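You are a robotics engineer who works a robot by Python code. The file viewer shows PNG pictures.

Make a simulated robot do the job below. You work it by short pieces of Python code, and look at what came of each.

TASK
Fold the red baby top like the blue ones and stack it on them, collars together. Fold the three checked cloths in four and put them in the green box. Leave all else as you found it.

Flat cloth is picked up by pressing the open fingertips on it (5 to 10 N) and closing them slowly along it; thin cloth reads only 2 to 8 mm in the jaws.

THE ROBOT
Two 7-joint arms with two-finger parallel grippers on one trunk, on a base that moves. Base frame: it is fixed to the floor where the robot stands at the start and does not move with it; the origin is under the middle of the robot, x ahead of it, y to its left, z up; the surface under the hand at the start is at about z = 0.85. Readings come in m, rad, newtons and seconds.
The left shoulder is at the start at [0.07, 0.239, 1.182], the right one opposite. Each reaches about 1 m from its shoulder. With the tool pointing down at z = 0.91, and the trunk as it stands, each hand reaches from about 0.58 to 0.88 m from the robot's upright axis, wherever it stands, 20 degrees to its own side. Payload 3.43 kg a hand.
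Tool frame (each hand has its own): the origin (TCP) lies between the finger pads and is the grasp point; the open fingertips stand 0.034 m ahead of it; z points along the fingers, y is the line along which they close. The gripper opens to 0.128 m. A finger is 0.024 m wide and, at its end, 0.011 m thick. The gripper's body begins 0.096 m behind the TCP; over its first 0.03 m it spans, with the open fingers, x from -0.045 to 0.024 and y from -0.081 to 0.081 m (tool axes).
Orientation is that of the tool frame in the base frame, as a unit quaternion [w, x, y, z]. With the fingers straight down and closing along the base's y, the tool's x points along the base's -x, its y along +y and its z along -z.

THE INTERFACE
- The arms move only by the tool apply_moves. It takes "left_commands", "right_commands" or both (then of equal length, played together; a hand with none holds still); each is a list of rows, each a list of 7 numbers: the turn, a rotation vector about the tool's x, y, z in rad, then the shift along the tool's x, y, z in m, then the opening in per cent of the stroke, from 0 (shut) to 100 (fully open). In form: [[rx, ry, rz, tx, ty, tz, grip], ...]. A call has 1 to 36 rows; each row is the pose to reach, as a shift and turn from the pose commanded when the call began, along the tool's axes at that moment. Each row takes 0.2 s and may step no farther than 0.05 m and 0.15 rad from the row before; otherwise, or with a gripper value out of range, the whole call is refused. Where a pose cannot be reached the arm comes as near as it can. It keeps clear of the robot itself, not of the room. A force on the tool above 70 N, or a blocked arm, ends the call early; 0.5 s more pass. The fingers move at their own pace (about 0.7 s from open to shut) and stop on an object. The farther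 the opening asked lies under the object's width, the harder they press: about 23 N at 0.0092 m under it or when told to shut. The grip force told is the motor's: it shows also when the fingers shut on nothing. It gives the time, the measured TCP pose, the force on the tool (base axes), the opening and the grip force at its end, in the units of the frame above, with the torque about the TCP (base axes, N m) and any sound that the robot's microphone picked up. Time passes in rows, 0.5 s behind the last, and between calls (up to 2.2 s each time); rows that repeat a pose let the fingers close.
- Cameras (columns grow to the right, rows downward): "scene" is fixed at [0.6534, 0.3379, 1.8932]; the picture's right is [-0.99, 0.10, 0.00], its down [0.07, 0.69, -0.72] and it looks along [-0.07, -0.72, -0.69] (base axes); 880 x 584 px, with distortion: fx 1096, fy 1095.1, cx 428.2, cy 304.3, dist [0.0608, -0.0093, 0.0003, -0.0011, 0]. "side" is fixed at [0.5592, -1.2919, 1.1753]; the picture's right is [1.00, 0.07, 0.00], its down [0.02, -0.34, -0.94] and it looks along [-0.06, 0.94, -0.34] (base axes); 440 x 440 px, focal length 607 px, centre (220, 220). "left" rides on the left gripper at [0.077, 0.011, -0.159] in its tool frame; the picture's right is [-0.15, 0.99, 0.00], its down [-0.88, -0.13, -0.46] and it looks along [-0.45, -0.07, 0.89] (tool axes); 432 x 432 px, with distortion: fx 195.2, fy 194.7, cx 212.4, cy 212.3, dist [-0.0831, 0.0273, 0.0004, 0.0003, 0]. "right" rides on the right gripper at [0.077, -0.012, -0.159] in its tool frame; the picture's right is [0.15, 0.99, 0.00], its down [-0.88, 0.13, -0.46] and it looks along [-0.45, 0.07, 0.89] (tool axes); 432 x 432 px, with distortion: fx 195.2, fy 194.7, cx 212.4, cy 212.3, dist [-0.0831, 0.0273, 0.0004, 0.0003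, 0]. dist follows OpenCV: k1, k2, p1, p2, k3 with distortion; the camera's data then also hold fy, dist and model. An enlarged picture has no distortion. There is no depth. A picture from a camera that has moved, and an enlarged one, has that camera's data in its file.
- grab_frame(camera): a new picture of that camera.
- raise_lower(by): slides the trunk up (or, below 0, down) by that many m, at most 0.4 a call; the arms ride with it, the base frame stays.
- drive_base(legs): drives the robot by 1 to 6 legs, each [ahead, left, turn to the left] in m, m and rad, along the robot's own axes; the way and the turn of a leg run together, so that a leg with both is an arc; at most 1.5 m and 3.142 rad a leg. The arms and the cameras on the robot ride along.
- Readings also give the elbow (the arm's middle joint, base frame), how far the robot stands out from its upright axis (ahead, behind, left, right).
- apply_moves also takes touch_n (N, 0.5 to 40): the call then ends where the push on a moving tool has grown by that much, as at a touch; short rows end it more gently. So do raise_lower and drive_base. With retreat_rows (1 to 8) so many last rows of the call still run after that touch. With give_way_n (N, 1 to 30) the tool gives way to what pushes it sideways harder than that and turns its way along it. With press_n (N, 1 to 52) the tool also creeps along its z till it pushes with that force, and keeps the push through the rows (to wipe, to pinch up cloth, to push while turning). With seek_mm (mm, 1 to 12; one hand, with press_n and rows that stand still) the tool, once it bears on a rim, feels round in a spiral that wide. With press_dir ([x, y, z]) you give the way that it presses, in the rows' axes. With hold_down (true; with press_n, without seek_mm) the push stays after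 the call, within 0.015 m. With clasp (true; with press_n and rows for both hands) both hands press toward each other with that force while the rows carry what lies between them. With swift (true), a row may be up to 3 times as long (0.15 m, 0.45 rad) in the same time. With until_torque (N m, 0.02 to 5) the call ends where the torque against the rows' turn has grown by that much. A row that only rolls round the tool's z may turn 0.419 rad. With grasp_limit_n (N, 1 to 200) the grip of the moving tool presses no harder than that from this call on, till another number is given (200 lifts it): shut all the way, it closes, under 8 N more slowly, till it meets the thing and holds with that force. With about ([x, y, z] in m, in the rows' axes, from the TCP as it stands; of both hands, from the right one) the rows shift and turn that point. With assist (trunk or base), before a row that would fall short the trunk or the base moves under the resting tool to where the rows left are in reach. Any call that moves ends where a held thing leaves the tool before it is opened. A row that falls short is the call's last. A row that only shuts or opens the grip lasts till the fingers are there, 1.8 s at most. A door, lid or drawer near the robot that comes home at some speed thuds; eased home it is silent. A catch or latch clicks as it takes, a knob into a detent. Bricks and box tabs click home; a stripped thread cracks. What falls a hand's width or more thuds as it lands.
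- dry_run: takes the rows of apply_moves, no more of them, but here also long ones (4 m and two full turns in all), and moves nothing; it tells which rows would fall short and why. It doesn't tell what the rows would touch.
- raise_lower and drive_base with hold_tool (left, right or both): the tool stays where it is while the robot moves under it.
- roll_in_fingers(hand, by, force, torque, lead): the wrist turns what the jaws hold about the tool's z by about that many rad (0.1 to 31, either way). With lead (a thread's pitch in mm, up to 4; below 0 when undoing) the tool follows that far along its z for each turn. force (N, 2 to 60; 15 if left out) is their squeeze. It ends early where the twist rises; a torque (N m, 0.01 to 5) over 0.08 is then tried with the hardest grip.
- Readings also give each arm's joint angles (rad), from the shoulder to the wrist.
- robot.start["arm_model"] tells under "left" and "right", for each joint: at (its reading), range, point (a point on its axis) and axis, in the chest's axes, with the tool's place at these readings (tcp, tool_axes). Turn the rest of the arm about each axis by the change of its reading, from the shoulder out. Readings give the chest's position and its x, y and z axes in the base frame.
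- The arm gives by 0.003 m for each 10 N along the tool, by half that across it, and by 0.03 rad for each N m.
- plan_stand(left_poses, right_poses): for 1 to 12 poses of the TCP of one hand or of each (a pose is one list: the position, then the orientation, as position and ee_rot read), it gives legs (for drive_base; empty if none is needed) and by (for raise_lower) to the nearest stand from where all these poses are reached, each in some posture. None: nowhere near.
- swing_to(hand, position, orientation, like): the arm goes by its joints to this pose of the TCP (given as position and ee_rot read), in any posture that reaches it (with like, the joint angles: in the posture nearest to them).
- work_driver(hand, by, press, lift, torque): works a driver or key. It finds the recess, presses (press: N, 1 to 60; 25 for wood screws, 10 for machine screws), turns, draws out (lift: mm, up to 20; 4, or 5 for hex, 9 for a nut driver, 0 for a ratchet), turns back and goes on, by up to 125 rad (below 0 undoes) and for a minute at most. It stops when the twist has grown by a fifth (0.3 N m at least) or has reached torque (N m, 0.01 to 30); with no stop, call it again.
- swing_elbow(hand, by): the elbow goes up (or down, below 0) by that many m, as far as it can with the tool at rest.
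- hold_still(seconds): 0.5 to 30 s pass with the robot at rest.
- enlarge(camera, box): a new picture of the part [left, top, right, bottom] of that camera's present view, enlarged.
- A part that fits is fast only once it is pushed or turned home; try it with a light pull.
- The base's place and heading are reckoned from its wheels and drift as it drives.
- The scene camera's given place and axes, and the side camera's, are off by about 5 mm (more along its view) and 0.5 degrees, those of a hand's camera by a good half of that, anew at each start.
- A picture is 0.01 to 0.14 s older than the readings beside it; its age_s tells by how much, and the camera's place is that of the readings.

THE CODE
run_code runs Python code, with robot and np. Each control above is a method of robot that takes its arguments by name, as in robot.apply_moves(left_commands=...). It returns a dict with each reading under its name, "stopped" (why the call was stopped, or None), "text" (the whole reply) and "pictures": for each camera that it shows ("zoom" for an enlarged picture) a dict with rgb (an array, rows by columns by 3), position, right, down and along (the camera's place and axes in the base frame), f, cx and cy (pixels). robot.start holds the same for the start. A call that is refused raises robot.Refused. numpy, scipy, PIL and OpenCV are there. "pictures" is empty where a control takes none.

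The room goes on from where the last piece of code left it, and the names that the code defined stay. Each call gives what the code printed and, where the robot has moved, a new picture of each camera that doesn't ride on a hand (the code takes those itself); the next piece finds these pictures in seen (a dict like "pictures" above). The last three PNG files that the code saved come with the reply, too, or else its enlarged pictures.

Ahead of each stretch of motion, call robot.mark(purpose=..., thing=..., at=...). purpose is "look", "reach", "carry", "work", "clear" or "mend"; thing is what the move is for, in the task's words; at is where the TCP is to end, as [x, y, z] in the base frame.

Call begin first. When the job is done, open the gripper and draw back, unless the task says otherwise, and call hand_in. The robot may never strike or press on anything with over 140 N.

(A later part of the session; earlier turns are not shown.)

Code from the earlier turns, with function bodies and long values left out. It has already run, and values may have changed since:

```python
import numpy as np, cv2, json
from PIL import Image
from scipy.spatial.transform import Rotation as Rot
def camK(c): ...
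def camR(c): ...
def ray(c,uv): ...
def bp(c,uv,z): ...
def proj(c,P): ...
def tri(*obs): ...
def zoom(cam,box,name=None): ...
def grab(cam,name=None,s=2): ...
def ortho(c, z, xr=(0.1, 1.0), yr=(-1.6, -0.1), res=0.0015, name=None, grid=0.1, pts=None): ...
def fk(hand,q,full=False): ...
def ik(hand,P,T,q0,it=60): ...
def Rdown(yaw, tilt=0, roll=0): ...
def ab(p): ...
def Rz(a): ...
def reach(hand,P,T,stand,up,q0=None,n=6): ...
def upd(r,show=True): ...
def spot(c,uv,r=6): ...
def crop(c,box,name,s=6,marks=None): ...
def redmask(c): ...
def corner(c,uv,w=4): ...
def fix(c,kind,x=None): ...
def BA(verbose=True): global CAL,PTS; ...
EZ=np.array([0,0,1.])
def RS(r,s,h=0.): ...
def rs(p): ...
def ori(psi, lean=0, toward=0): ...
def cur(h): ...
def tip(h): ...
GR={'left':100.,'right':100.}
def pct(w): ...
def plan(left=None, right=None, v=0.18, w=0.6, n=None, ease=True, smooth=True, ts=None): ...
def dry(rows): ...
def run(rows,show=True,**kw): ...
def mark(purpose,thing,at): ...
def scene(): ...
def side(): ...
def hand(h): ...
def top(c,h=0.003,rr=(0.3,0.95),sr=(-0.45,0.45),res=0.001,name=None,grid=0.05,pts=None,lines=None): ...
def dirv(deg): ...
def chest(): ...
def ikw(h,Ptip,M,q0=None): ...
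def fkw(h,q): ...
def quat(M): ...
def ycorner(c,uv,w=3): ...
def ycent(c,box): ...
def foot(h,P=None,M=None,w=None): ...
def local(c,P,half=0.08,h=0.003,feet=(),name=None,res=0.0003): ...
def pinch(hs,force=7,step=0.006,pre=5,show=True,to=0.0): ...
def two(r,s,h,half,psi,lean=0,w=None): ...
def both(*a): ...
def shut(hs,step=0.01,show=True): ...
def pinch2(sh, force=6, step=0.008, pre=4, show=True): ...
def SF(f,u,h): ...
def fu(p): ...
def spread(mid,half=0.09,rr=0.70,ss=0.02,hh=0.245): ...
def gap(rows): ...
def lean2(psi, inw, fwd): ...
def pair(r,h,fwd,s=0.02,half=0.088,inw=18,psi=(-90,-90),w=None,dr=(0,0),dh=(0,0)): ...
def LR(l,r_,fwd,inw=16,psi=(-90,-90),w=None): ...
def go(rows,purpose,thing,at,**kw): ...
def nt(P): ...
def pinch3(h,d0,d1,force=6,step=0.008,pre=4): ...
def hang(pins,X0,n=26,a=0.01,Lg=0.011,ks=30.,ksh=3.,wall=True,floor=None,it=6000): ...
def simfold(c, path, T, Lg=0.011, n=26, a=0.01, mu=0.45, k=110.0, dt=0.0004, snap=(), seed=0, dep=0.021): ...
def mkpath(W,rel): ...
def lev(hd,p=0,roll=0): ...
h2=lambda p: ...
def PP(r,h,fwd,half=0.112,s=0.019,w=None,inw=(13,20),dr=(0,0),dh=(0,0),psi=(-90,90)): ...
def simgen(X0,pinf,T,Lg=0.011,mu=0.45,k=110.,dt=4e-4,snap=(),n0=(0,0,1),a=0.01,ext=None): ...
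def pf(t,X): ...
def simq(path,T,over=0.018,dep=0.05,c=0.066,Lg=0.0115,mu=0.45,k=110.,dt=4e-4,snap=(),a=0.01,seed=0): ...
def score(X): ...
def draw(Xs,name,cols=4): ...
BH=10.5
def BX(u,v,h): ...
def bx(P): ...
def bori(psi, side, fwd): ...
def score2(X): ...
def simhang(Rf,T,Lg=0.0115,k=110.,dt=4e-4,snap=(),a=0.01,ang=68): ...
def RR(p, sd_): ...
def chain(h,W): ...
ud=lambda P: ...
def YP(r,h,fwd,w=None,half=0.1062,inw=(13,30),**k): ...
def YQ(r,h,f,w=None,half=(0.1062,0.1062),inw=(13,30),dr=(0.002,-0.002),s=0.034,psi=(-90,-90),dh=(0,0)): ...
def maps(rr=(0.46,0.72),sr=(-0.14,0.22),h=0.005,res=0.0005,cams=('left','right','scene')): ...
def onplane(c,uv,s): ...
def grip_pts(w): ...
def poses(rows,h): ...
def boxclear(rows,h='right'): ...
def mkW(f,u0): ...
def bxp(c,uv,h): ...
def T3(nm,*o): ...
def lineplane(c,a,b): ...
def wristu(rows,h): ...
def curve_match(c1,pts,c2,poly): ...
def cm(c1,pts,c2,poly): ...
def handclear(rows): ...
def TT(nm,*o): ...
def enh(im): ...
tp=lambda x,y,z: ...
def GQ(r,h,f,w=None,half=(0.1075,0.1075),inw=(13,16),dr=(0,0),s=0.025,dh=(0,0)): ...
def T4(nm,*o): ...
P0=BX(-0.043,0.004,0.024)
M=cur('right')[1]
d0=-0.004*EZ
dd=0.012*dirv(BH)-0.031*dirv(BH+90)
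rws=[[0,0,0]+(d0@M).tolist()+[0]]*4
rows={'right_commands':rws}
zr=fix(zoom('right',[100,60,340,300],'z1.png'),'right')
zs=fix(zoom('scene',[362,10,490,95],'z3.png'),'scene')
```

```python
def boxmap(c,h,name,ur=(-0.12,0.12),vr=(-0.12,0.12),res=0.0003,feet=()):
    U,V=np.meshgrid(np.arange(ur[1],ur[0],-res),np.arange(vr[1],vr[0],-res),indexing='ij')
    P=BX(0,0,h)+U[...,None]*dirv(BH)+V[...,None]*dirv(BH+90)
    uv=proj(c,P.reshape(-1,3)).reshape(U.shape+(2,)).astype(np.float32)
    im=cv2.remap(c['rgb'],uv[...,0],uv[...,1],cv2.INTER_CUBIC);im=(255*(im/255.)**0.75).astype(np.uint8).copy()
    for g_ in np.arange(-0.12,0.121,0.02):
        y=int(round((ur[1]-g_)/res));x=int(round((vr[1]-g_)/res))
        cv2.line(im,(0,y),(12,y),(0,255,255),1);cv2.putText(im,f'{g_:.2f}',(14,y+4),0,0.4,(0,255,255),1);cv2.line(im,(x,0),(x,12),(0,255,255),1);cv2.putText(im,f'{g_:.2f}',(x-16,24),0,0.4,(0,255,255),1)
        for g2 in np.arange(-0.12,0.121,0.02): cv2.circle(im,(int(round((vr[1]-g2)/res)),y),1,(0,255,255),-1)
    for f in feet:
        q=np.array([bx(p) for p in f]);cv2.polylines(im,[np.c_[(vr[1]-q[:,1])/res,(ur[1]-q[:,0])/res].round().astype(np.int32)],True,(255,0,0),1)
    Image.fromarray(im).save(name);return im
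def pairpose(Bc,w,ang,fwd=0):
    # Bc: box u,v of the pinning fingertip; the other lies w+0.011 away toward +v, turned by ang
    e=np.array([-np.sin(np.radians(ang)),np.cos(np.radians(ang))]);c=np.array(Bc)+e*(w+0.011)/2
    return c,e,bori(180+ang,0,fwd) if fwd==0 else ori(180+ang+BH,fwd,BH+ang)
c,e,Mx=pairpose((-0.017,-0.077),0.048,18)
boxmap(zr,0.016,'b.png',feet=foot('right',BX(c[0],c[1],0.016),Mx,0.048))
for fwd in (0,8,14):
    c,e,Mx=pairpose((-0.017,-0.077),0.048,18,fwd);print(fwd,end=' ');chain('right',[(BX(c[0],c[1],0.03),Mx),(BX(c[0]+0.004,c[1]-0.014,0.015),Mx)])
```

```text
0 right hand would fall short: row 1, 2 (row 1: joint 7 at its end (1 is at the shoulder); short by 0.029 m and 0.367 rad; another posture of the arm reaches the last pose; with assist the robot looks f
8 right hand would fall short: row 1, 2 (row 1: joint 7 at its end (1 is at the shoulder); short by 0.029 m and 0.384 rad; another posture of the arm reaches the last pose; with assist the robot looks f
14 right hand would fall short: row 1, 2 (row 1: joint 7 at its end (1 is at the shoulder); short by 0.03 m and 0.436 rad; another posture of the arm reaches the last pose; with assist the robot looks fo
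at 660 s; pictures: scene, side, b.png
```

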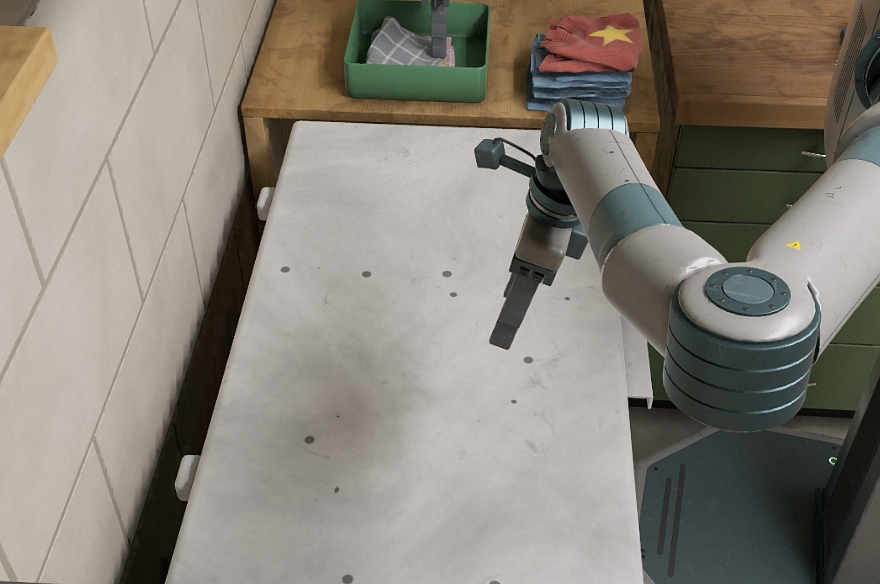

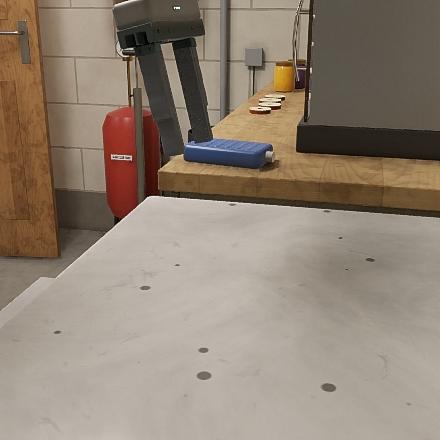

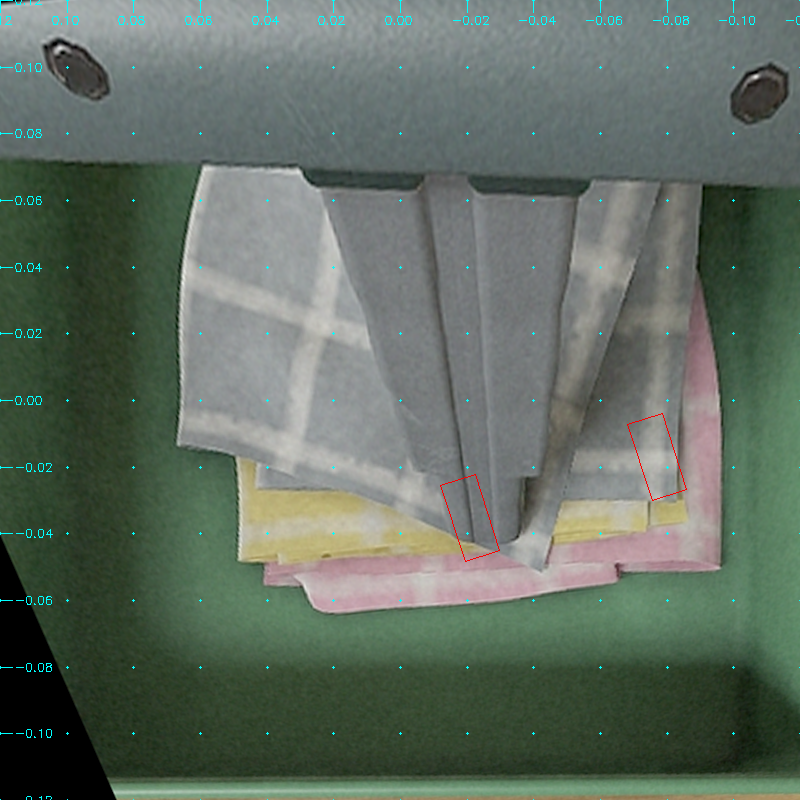

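```python
w0=0.052;c,e,_=pairpose((-0.013,-0.080),w0,16);Mx=ori(16+BH)
W=[(BX(-0.032,-0.028,0.042),ori(160+BH),0.008),(BX(-0.031,-0.034,0.056),ori(112+BH),0.025),(BX(-0.027,-0.042,0.054),ori(62+BH),0.042),(BX(c[0],c[1],0.04),ori(22+BH),w0),(BX(c[0],c[1],0.026),Mx,w0)]
rows=plan(right=W,ts=[0.6,1.2,1.25,1.0,0.4]);boxclear(rows)
r=go(rows,'mend','grey checked cloth',W[-1][0])
zr=fix(zoom('right',[60,40,340,320],'z1.png'),'right');zs=fix(zoom('scene',[352,0,490,92],'z3.png'),'scene')
im=boxmap(zr,0.016,'b.png',feet=foot('right',tip('right')-0.01*EZ))
```

```text
box [0.059 0.057 0.055 0.053 0.051 0.05  0.05  0.051 0.051 0.052 0.053 0.055
 0.055 0.05  0.044 0.039 0.034 0.029 0.023 0.018 0.013 0.01  0.01  0.01 ]
stack 0.087
rows 24 | every row is in reach
t 665.3 stop:None
  left [ 0.4712 -0.5497  1.0378] F [-0.1 -0.1 -1.4] w 0.0683 gf 0.0 q [ 1.83  1.24 -1.93  2.44 -1.83  1.35  1.23]
  right [ 0.4918 -1.3988  0.9072] F [-0.9 -0.4 -0.6] w 0.0499 gf 0.0 q [ 1.44  0.67 -1.75  0.85 -1.47  1.31 -0.29]
  tip right [ 0.7514 -0.4564  0.0247]
at 665 s; pictures: scene, side, z1.png, z3.png, b.png
```

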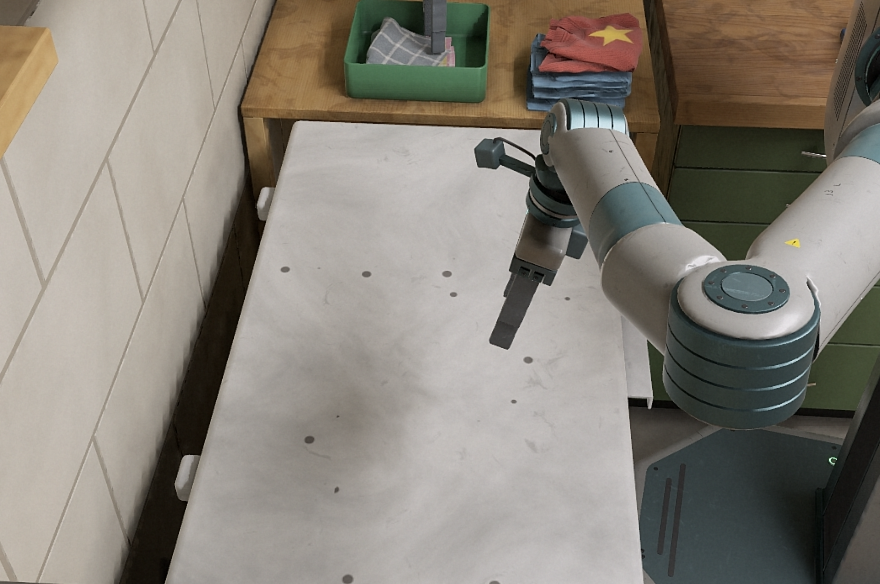

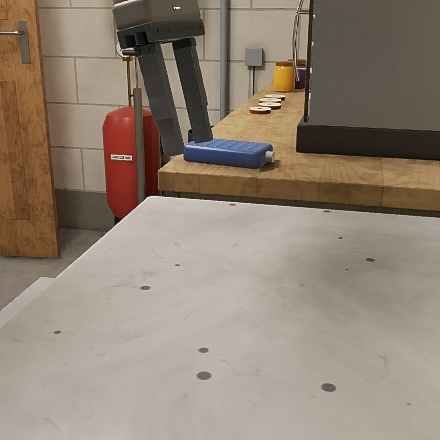

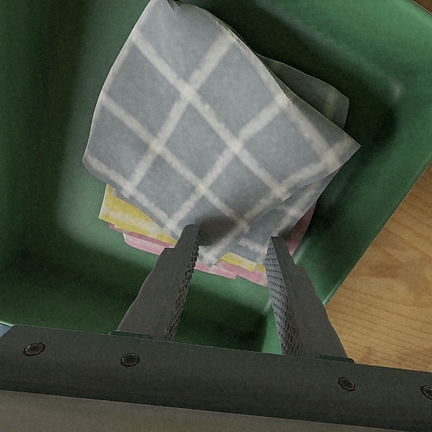

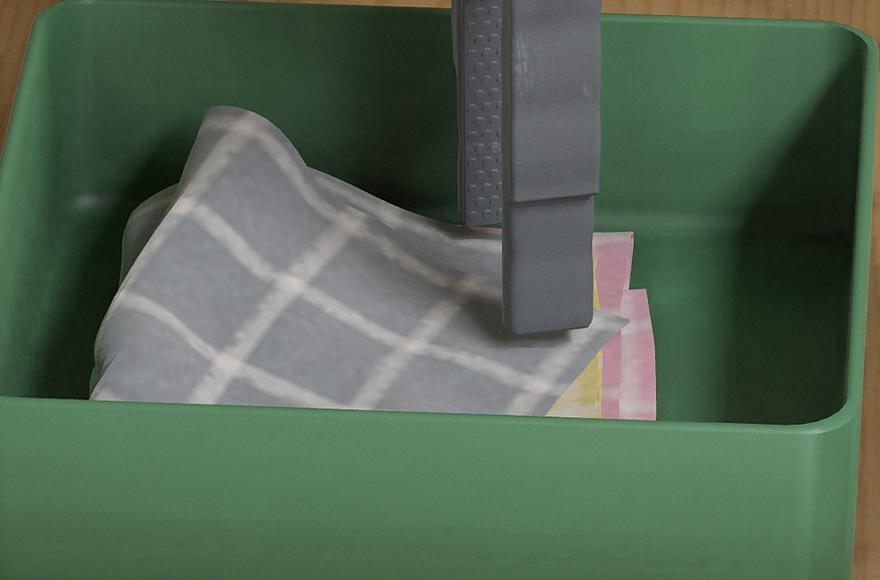

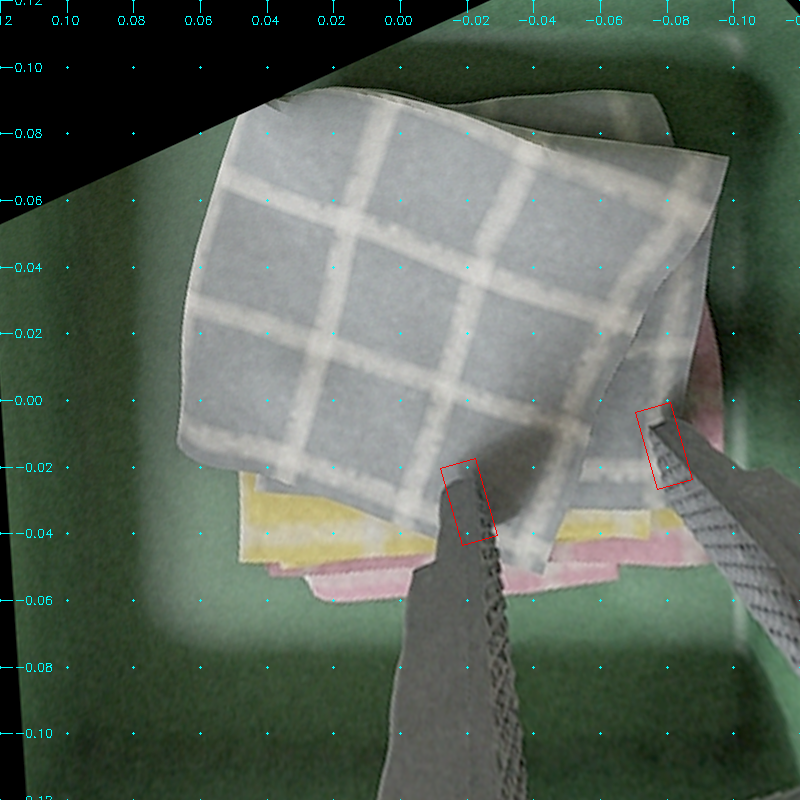

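```python
M=cur('right')[1];ev=dirv(BH+90+16);d0=-0.006*EZ+0.002*ev
ws=np.linspace(0.052,0.022,7);rws=[[0,0,0]+(d0@M).tolist()+[pct(0.052)]]*4
for k in range(1,8):
    sh=(0.052-ws[min(k,6)])/2;rws.append([0,0,0]+((d0-sh*ev)@M).tolist()+[float(pct(ws[k-1]))])
rows={'right_commands':rws};dry(rows)
mark('mend','grey checked cloth',tip('right')-0.013*ev-0.01*EZ);r=run(rows,press_n=3);print(bx(tip('right')))
zr=fix(zoom('right',[60,10,370,320],'z1.png'),'right');zs=fix(zoom('scene',[352,0,490,92],'z3.png'),'scene')
im=boxmap(zr,0.016,'b.png',feet=foot('right'))
```

```text
rows 11 | every row is in reach
t 667.9 stop:None
  left [ 0.4711 -0.5491  1.0377] F [-0.6 -0.4 -1.8] w 0.0683 gf 0.0 q [ 1.83  1.24 -1.93  2.44 -1.83  1.35  1.23]
  right [ 0.4941 -1.4104  0.8957] F [-0.7  1.   3.1] w 0.0226 gf 1.3 q [ 1.41  0.64 -1.74  0.75 -1.46  1.3  -0.36]
  tip right [ 0.7575 -0.4664  0.0132]
[-0.0179 -0.0607  0.0132]
at 668 s; pictures: scene, side, z1.png, z3.png, b.png
```

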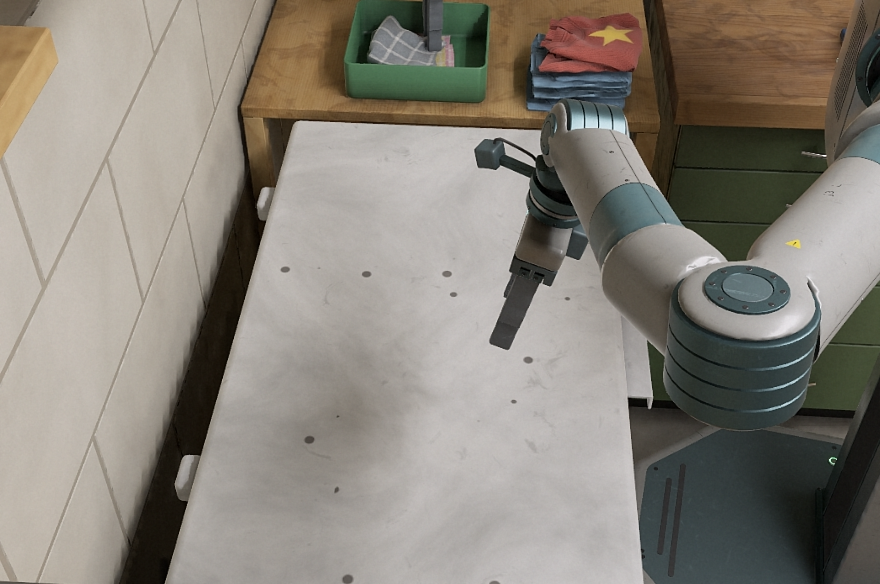

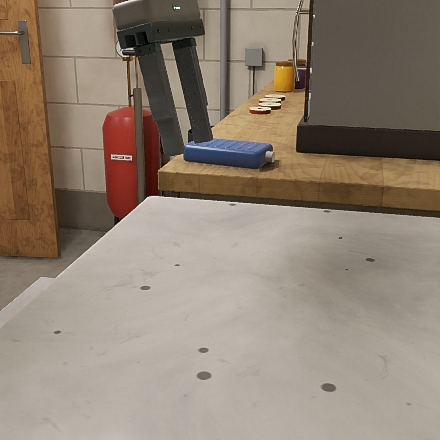

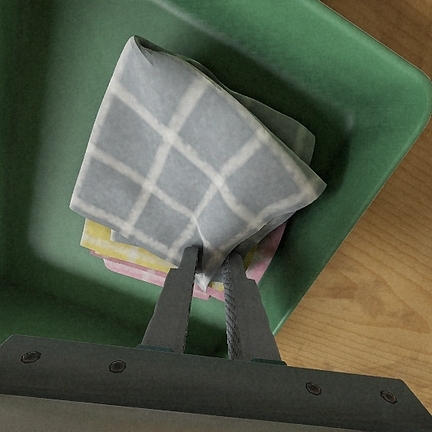

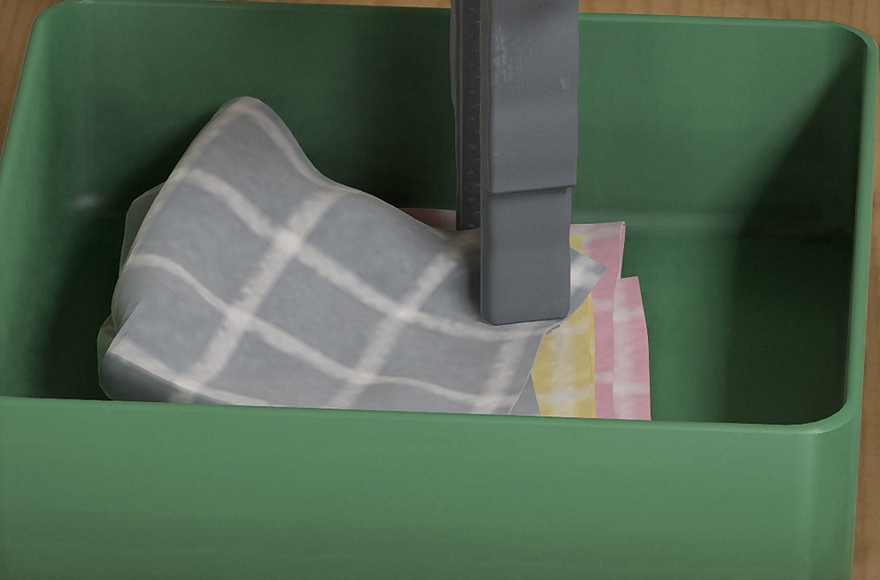

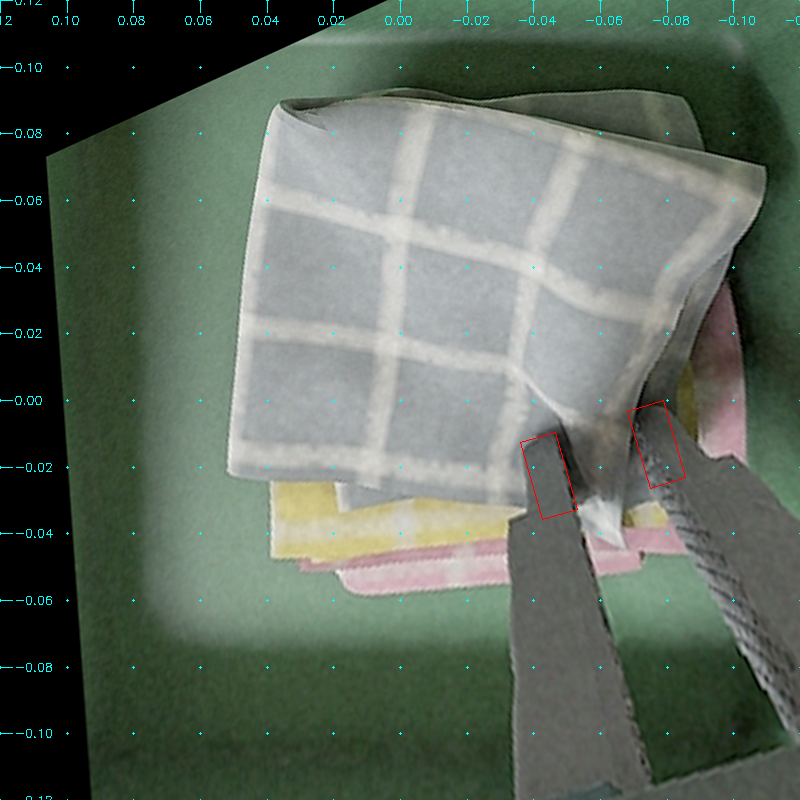

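```python
t=tip('right');M=cur('right')[1];piv=t+0.022*ev
def rock(deg,up=0.):
    Q=Rot.from_rotvec(np.radians(deg)*dirv(BH+16)).as_matrix();return (piv+Q@(t-piv)+up*EZ,Q@M,None)
W=[rock(-10,0.0003),rock(-19,0.0006),(rock(-19,0.015)[0],rock(-18)[1],0.022),(BX(-0.01,-0.045,0.085),rock(-8)[1],0.022)]
rows=plan(right=W,ts=[0.45,0.45,0.45,0.7]);boxclear(rows)
r=go(rows,'mend','grey checked cloth',W[-1][0])
zr=fix(zoom('right',[90,70,330,310],'z1.png'),'right');zs=fix(zoom('scene',[352,0,490,92],'z3.png'),'scene')
im=boxmap(zr,0.02,'b.png')
```

```text
box [0.014 0.017 0.02  0.022 0.023 0.023 0.023 0.023 0.025 0.03  0.035 0.04 ]
stack 0.075
rows 12 | every row is in reach
t 670.9 stop:None
  left [ 0.4713 -0.5495  1.0378] F [-0.3 -0.2 -1.8] w 0.0683 gf 0.0 q [ 1.83  1.24 -1.93  2.44 -1.83  1.35  1.23]
  right [ 0.5032 -1.3922  0.9652] F [-0.5 -0.7 -1.2] w 0.0222 gf 0.0 q [ 1.55  0.7  -1.8   1.03 -1.6   1.34 -0.11]
  tip right [ 0.7622 -0.4506  0.083 ]
at 671 s; pictures: scene, side, z1.png, z3.png, b.png
```

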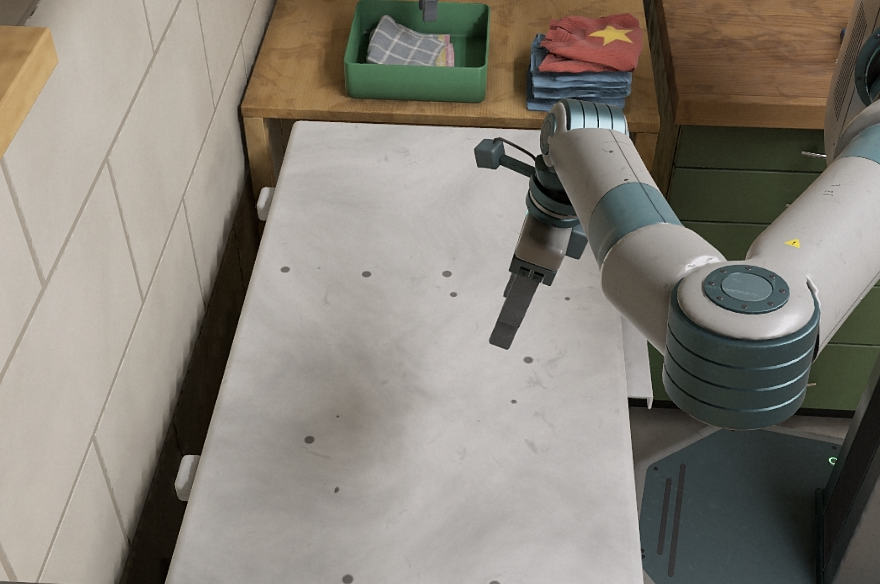

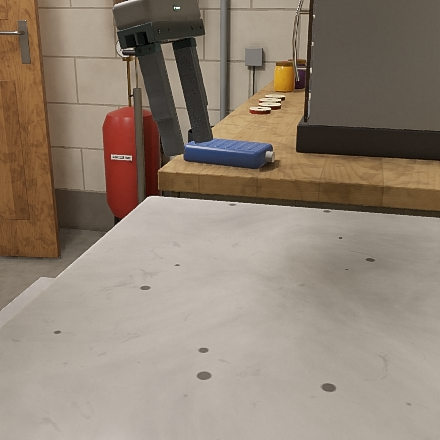

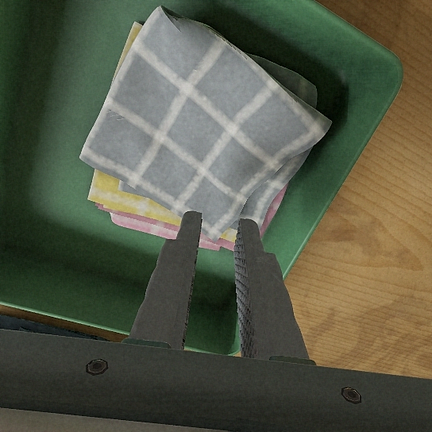

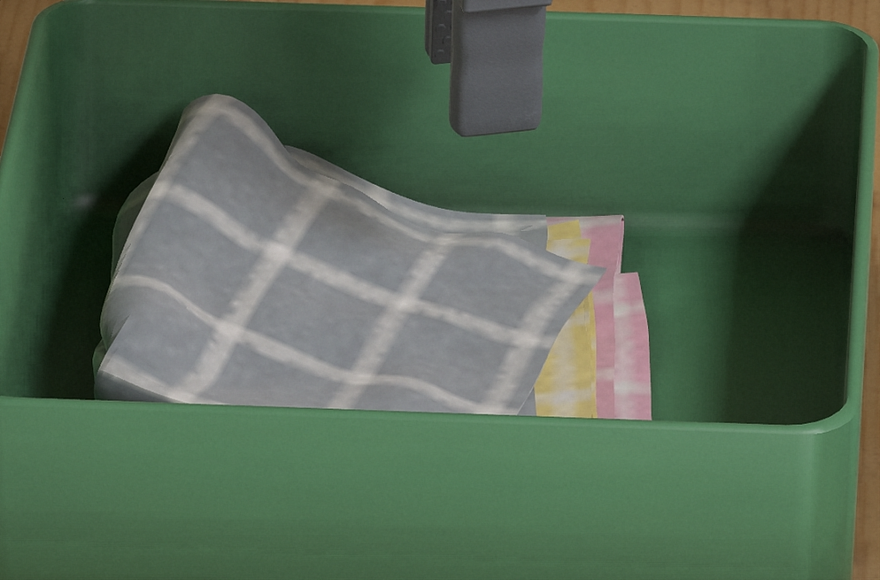

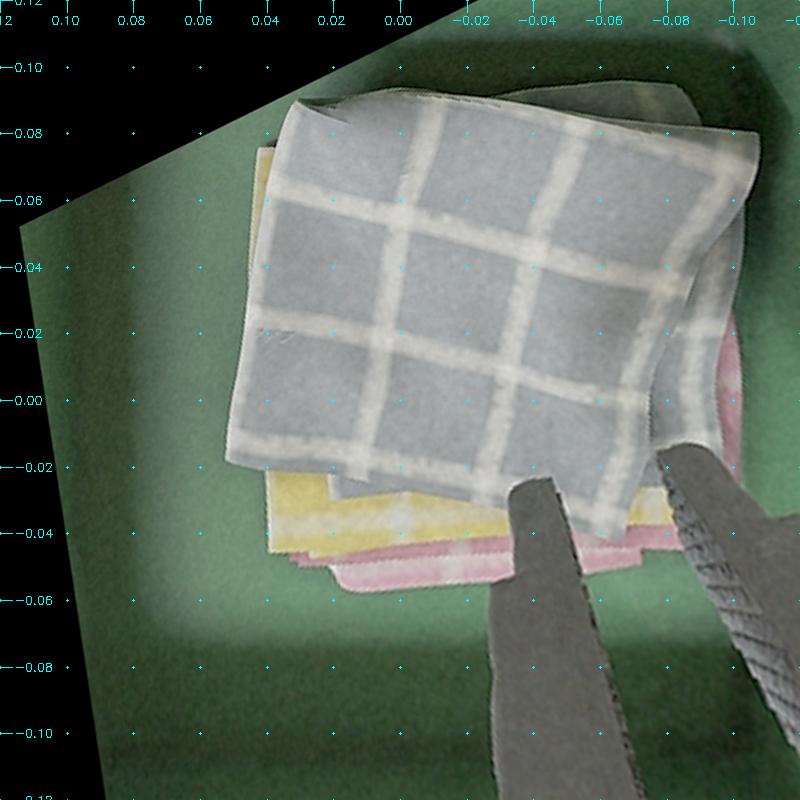

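```python
for nm,a_,b_ in [('far -v x',(315,130),(222,115)),('x',(252,76),(172,195)),('x',(205,47),(135,282)),('x',(232,128),(283,253)),('x',(187,88),(228,330)),('x',(271,161),(325,190)),('x',(201,168),(405,302)),('top corner',(214,240),(606,267))]:
    X,e=tri((zr,a_),(zs,b_));print(nm,bx(X).round(4),e)
```

```text
far -v x [ 0.0677 -0.0865  0.0481] [0.0002, 0.0002]
x [ 0.0764 -0.0318  0.0534] [0.0008, 0.0008]
x [ 0.0811 -0.001   0.0436] [0.0016, 0.0016]
x [ 0.0455 -0.0375  0.0333] [0.0, 0.0]
x [ 0.0562 -0.0001  0.0304] [0.0009, 0.0009]
x [ 0.0369 -0.0739  0.0327] [0.0001, 0.0001]
x [ 0.0104 -0.0302  0.0236] [0.0001, 0.0001]
top corner [-0.0435 -0.0663  0.0159] [0.0004, 0.0004]
at 671 s; pictures: none, as the robot has not moved
```

```python
Mp=ori(BH-9,9,BH-9);Pp=BX(0.064,-0.047,0.034)
rows=plan(right=[(BX(0.035,-0.046,0.088),ori(BH+2,6,BH-9),0.038),(BX(0.062,-0.047,0.068),Mp,0.045),(Pp,Mp,0.045)],ts=[0.6,0.5,0.7]);boxclear(rows)
r=go(rows,'mend','grey checked cloth',Pp)
M=cur('right')[1];rws=[[0,0,0]+((-0.001*k*EZ)@M).tolist()+[GR['right']] for k in (2,4,6,7,7,7)]
r=run({'right_commands':rws},press_n=4);print(bx(tip('right')))
zr=fix(zoom('right',[60,40,370,350],'z1.png'),'right');zs=fix(zoom('scene',[352,0,490,92],'z3.png'),'scene')
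```

```text
box [0.038 0.037 0.035 0.033 0.03  0.025 0.024 0.024 0.024 0.019 0.018]
stack 0.133
rows 11 | every row is in reach
t 674.2 stop:None
  left [ 0.4712 -0.5494  1.0378] F [ 0.5  0.2 -1.3] w 0.0683 gf 0.1 q [ 1.83  1.24 -1.93  2.44 -1.83  1.35  1.23]
  right [ 0.5715 -1.4082  0.9159] F [ 0.1 -0.2 -1. ] w 0.0452 gf 0.0 q [ 1.42  0.49 -1.69  0.52 -1.48  1.2  -0.  ]
  tip right [ 0.8352 -0.4389  0.0338]
t 675.6 stop:None
  left [ 0.4713 -0.5492  1.0377] F [ 0.5  0.4 -1.1] w 0.0683 gf 0.0 q [ 1.83  1.24 -1.93  2.44 -1.83  1.35  1.23]
  right [ 0.5735 -1.4078  0.9021] F [0.1 0.7 1. ] w 0.0452 gf 0.1 q [ 1.39  0.46 -1.68  0.44 -1.47  1.18 -0.04]
  tip right [ 0.8369 -0.4379  0.02  ]
[ 0.0654 -0.0471  0.02  ]
at 676 s; pictures: scene, side, z1.png, z3.png
```

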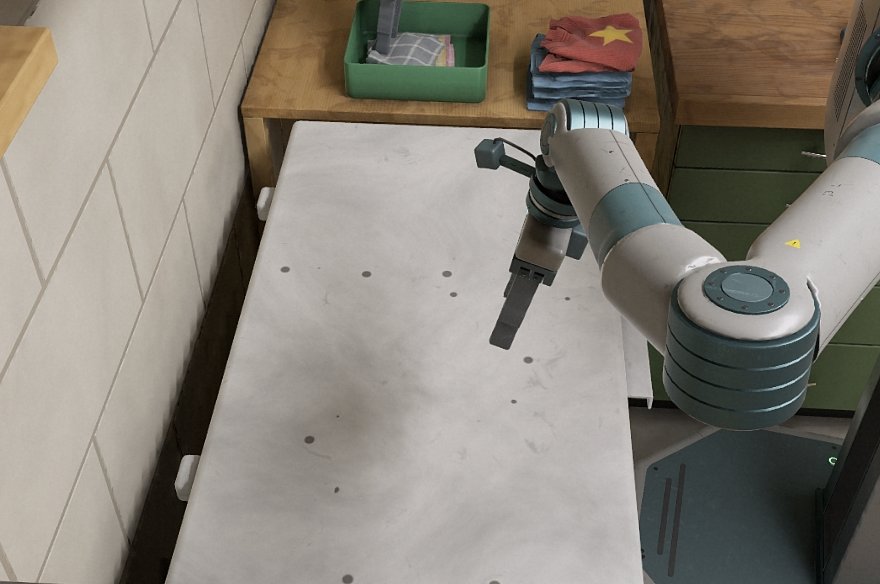

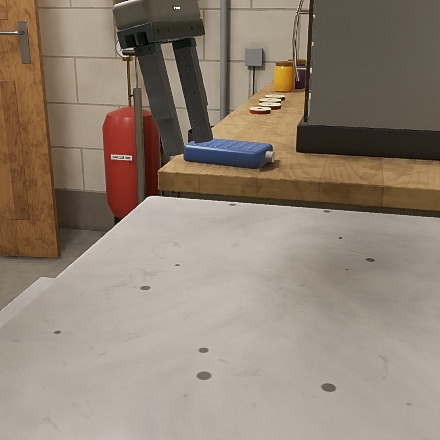

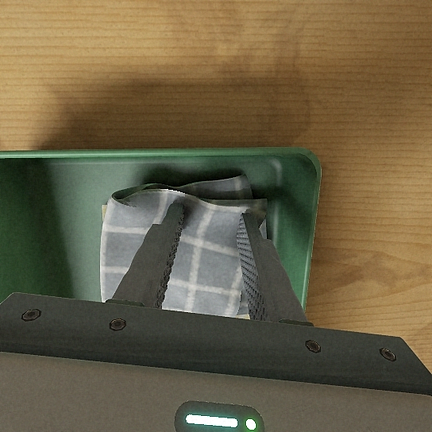

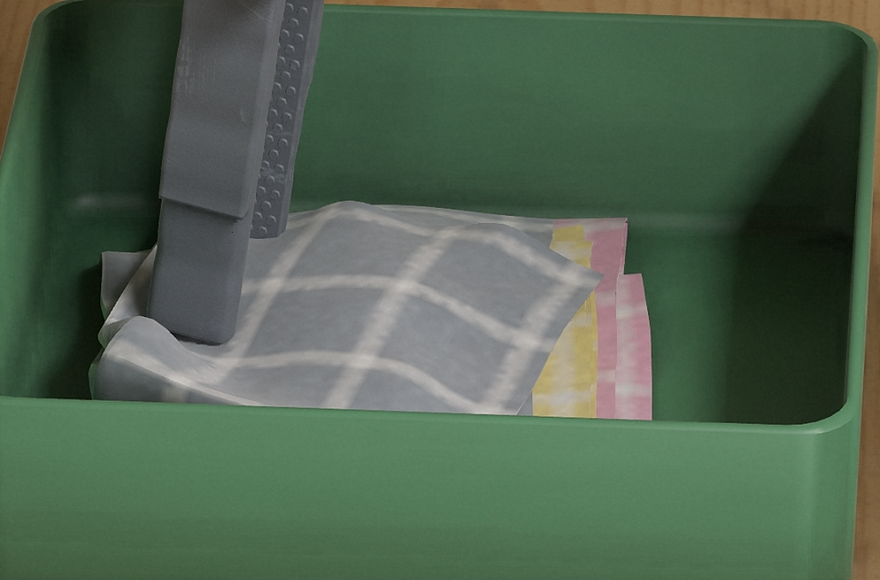

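```python
b=bx(tip('right'))
W=[(BX(b[0]-0.002,b[1],0.05),None,0.045),(BX(b[0]-0.012,b[1]+0.012,0.11),ori(BH-11,10,BH-12),0.05),(RS(0.74,-0.33,0.165),ori(-15,17,-22),0.07),(RS(0.62,-0.20,0.18),ori(-35,24,-42),0.09)]
rows=plan(right=W,ts=[0.45,0.5,0.9,1.1]);boxclear(rows)
r=go(rows,'clear','grey checked cloth',W[-1][0])
Rr_=hand('right');Image.fromarray(cv2.resize(Rr_['rgb'],(864,864),interpolation=cv2.INTER_CUBIC)).save('b.png')
zs=fix(zoom('scene',[335,0,500,110],'z3.png'),'scene');zt=fix(zoom('scene',[500,0,670,120],'z2.png'),'scene')
```

```text
box [0.018 0.018 0.024 0.025 0.037 0.056 0.077 0.087 0.081 0.085 0.092 0.098
 0.1   0.106 0.119 0.131 0.138]
stack 0.079
rows 17 | every row is in reach
t 680.4 stop:None
  left [ 0.4714 -0.5489  1.0376] F [-0.4  0.7 -1.1] w 0.0683 gf 0.0 q [ 1.84  1.24 -1.92  2.44 -1.82  1.36  1.23]
  right [ 0.4464 -1.101   1.0584] F [ 0.6  0.2 -1.8] w 0.0901 gf 0.0 q [ 1.73  0.58 -1.79  1.99 -1.86  1.62  2.02]
  tip right [ 0.6203 -0.1998  0.1788]
at 680 s; pictures: scene, side, b.png, z3.png, z2.png
```

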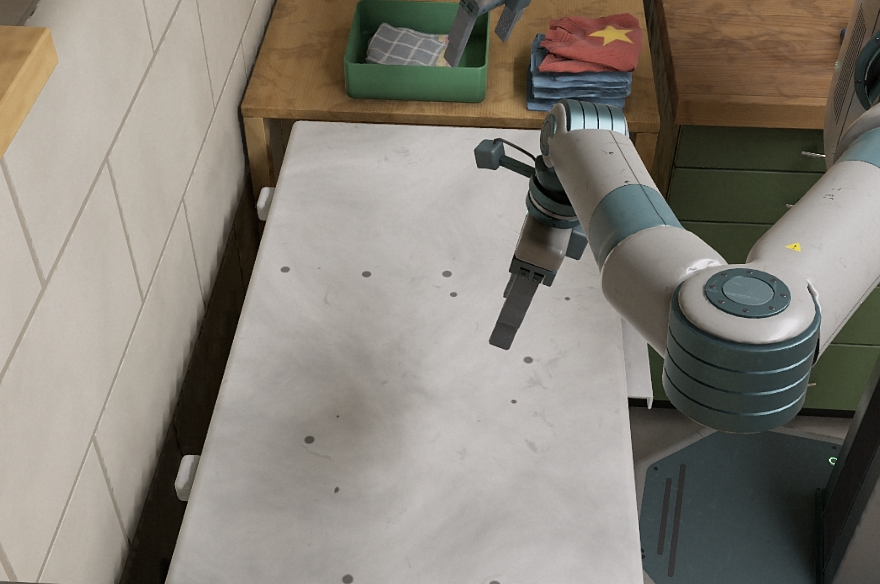

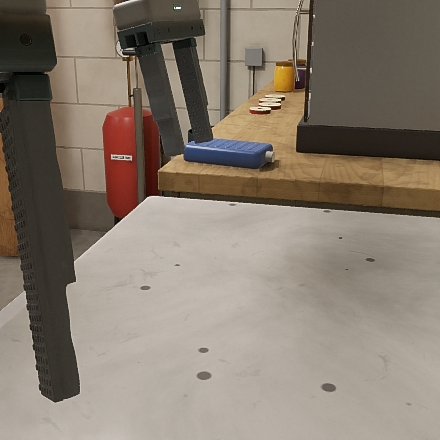

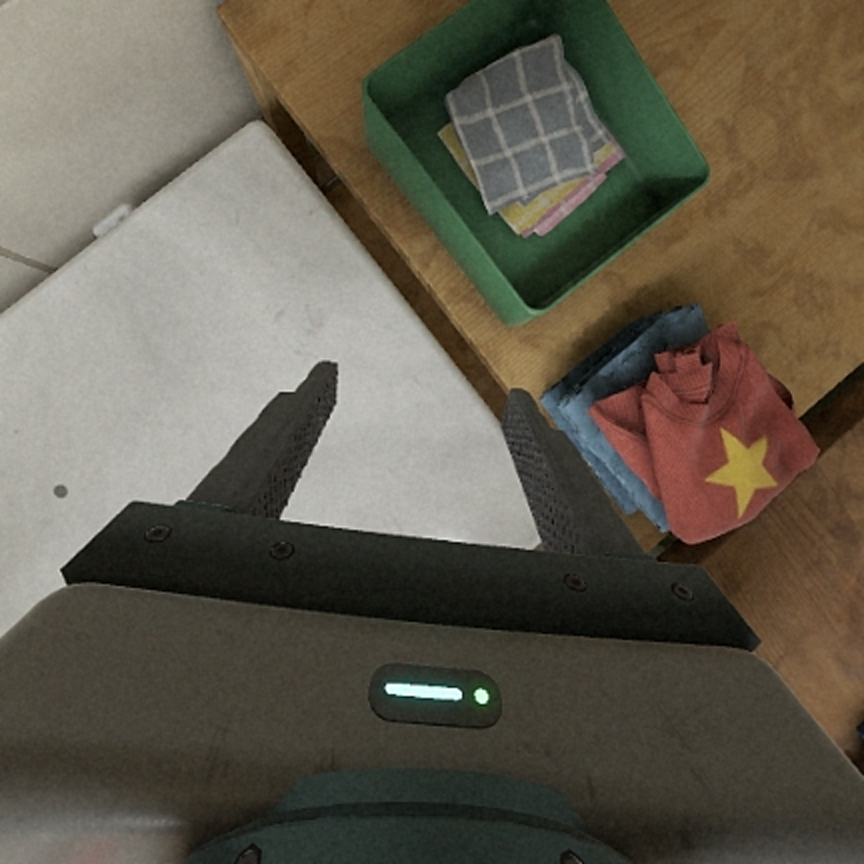

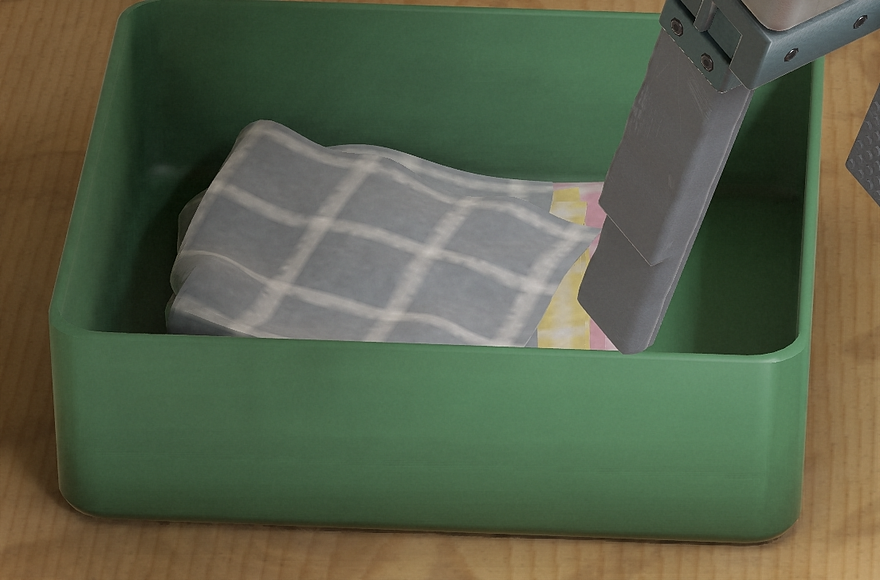

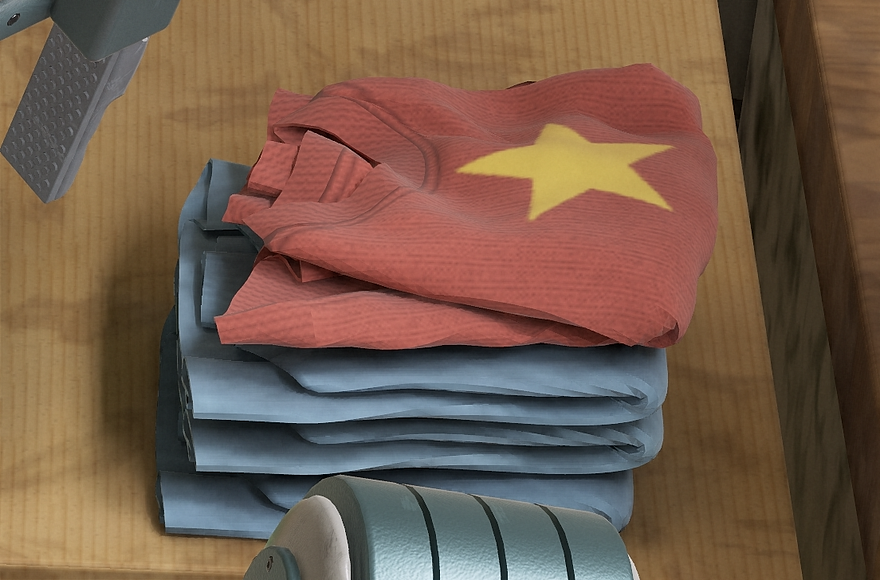

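```python
s0=robot.start['pictures']['scene']['rgb'];S=scene()
Image.fromarray(np.vstack([s0,S['rgb']])).save('a.png')
zr=fix(zoom('right',[205,5,325,125],'z1.png'),'right')
Image.fromarray(enh(zr['rgb'])).save('b.png')
d0=robot.start['pictures']['side']['rgb'];Image.fromarray(np.hstack([d0,side()['rgb']])).save('c.png')
```

```text
at 680 s; pictures: z1.png, b.png, c.png
```

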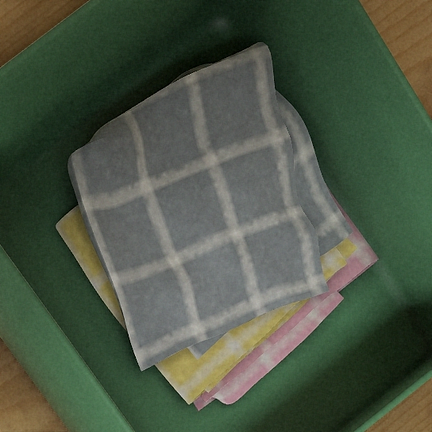

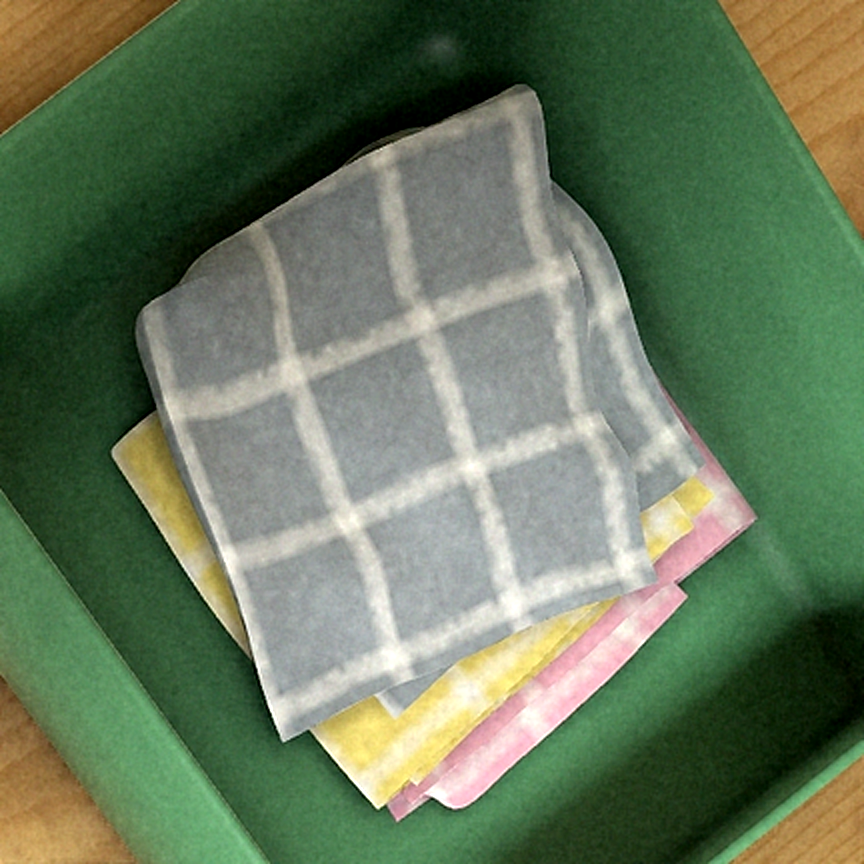

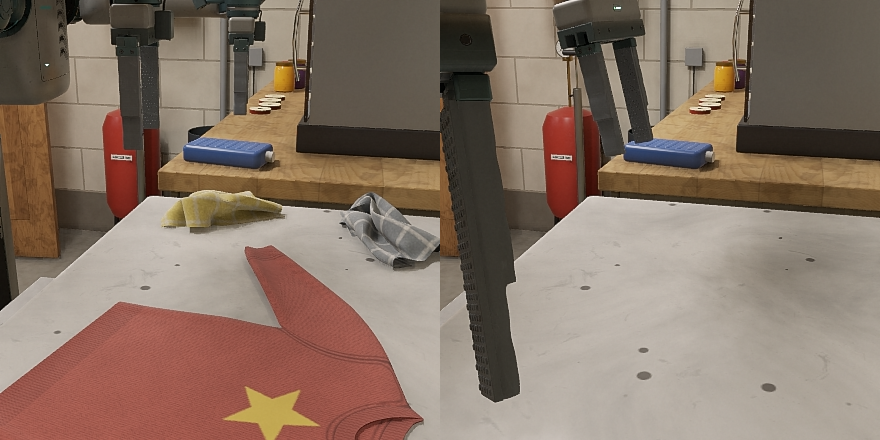

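View /workdir/runs/start0/a.png

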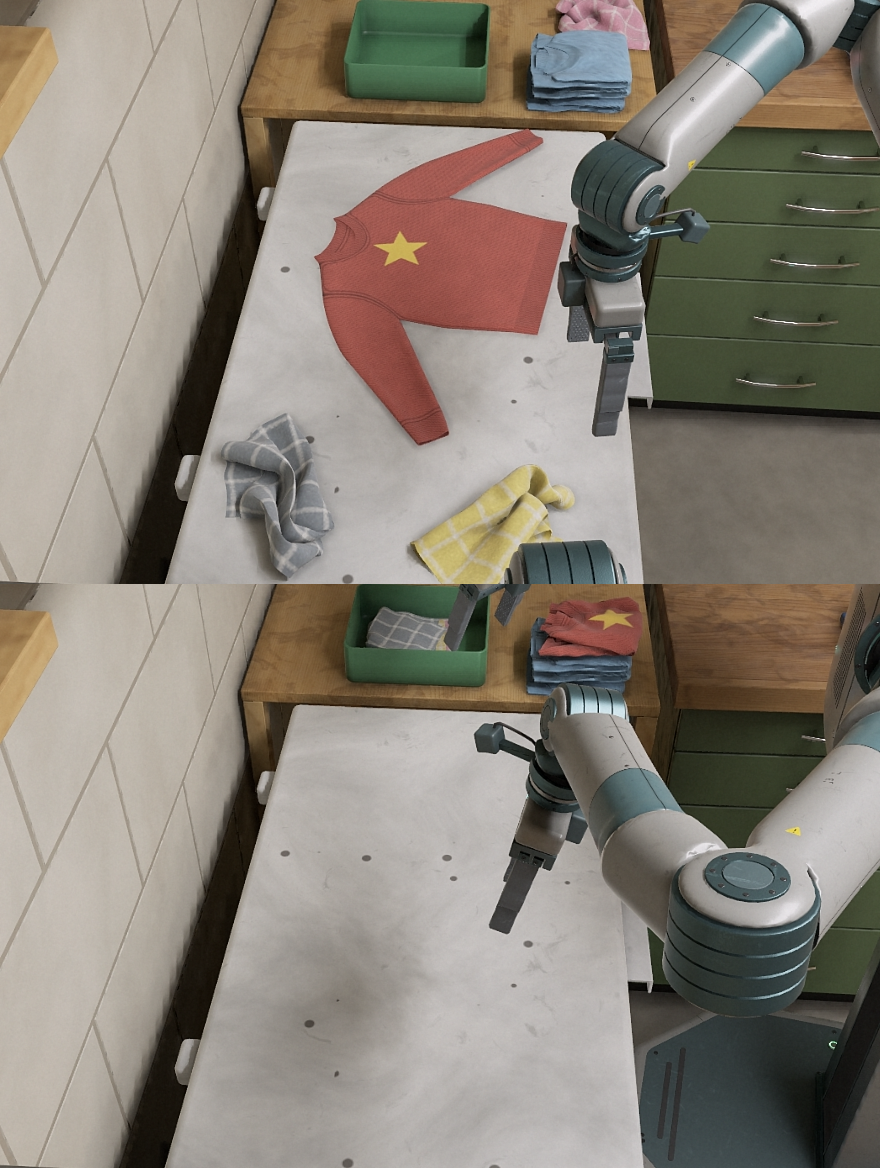

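Request:
hand_in()

```text
Handed in.
```

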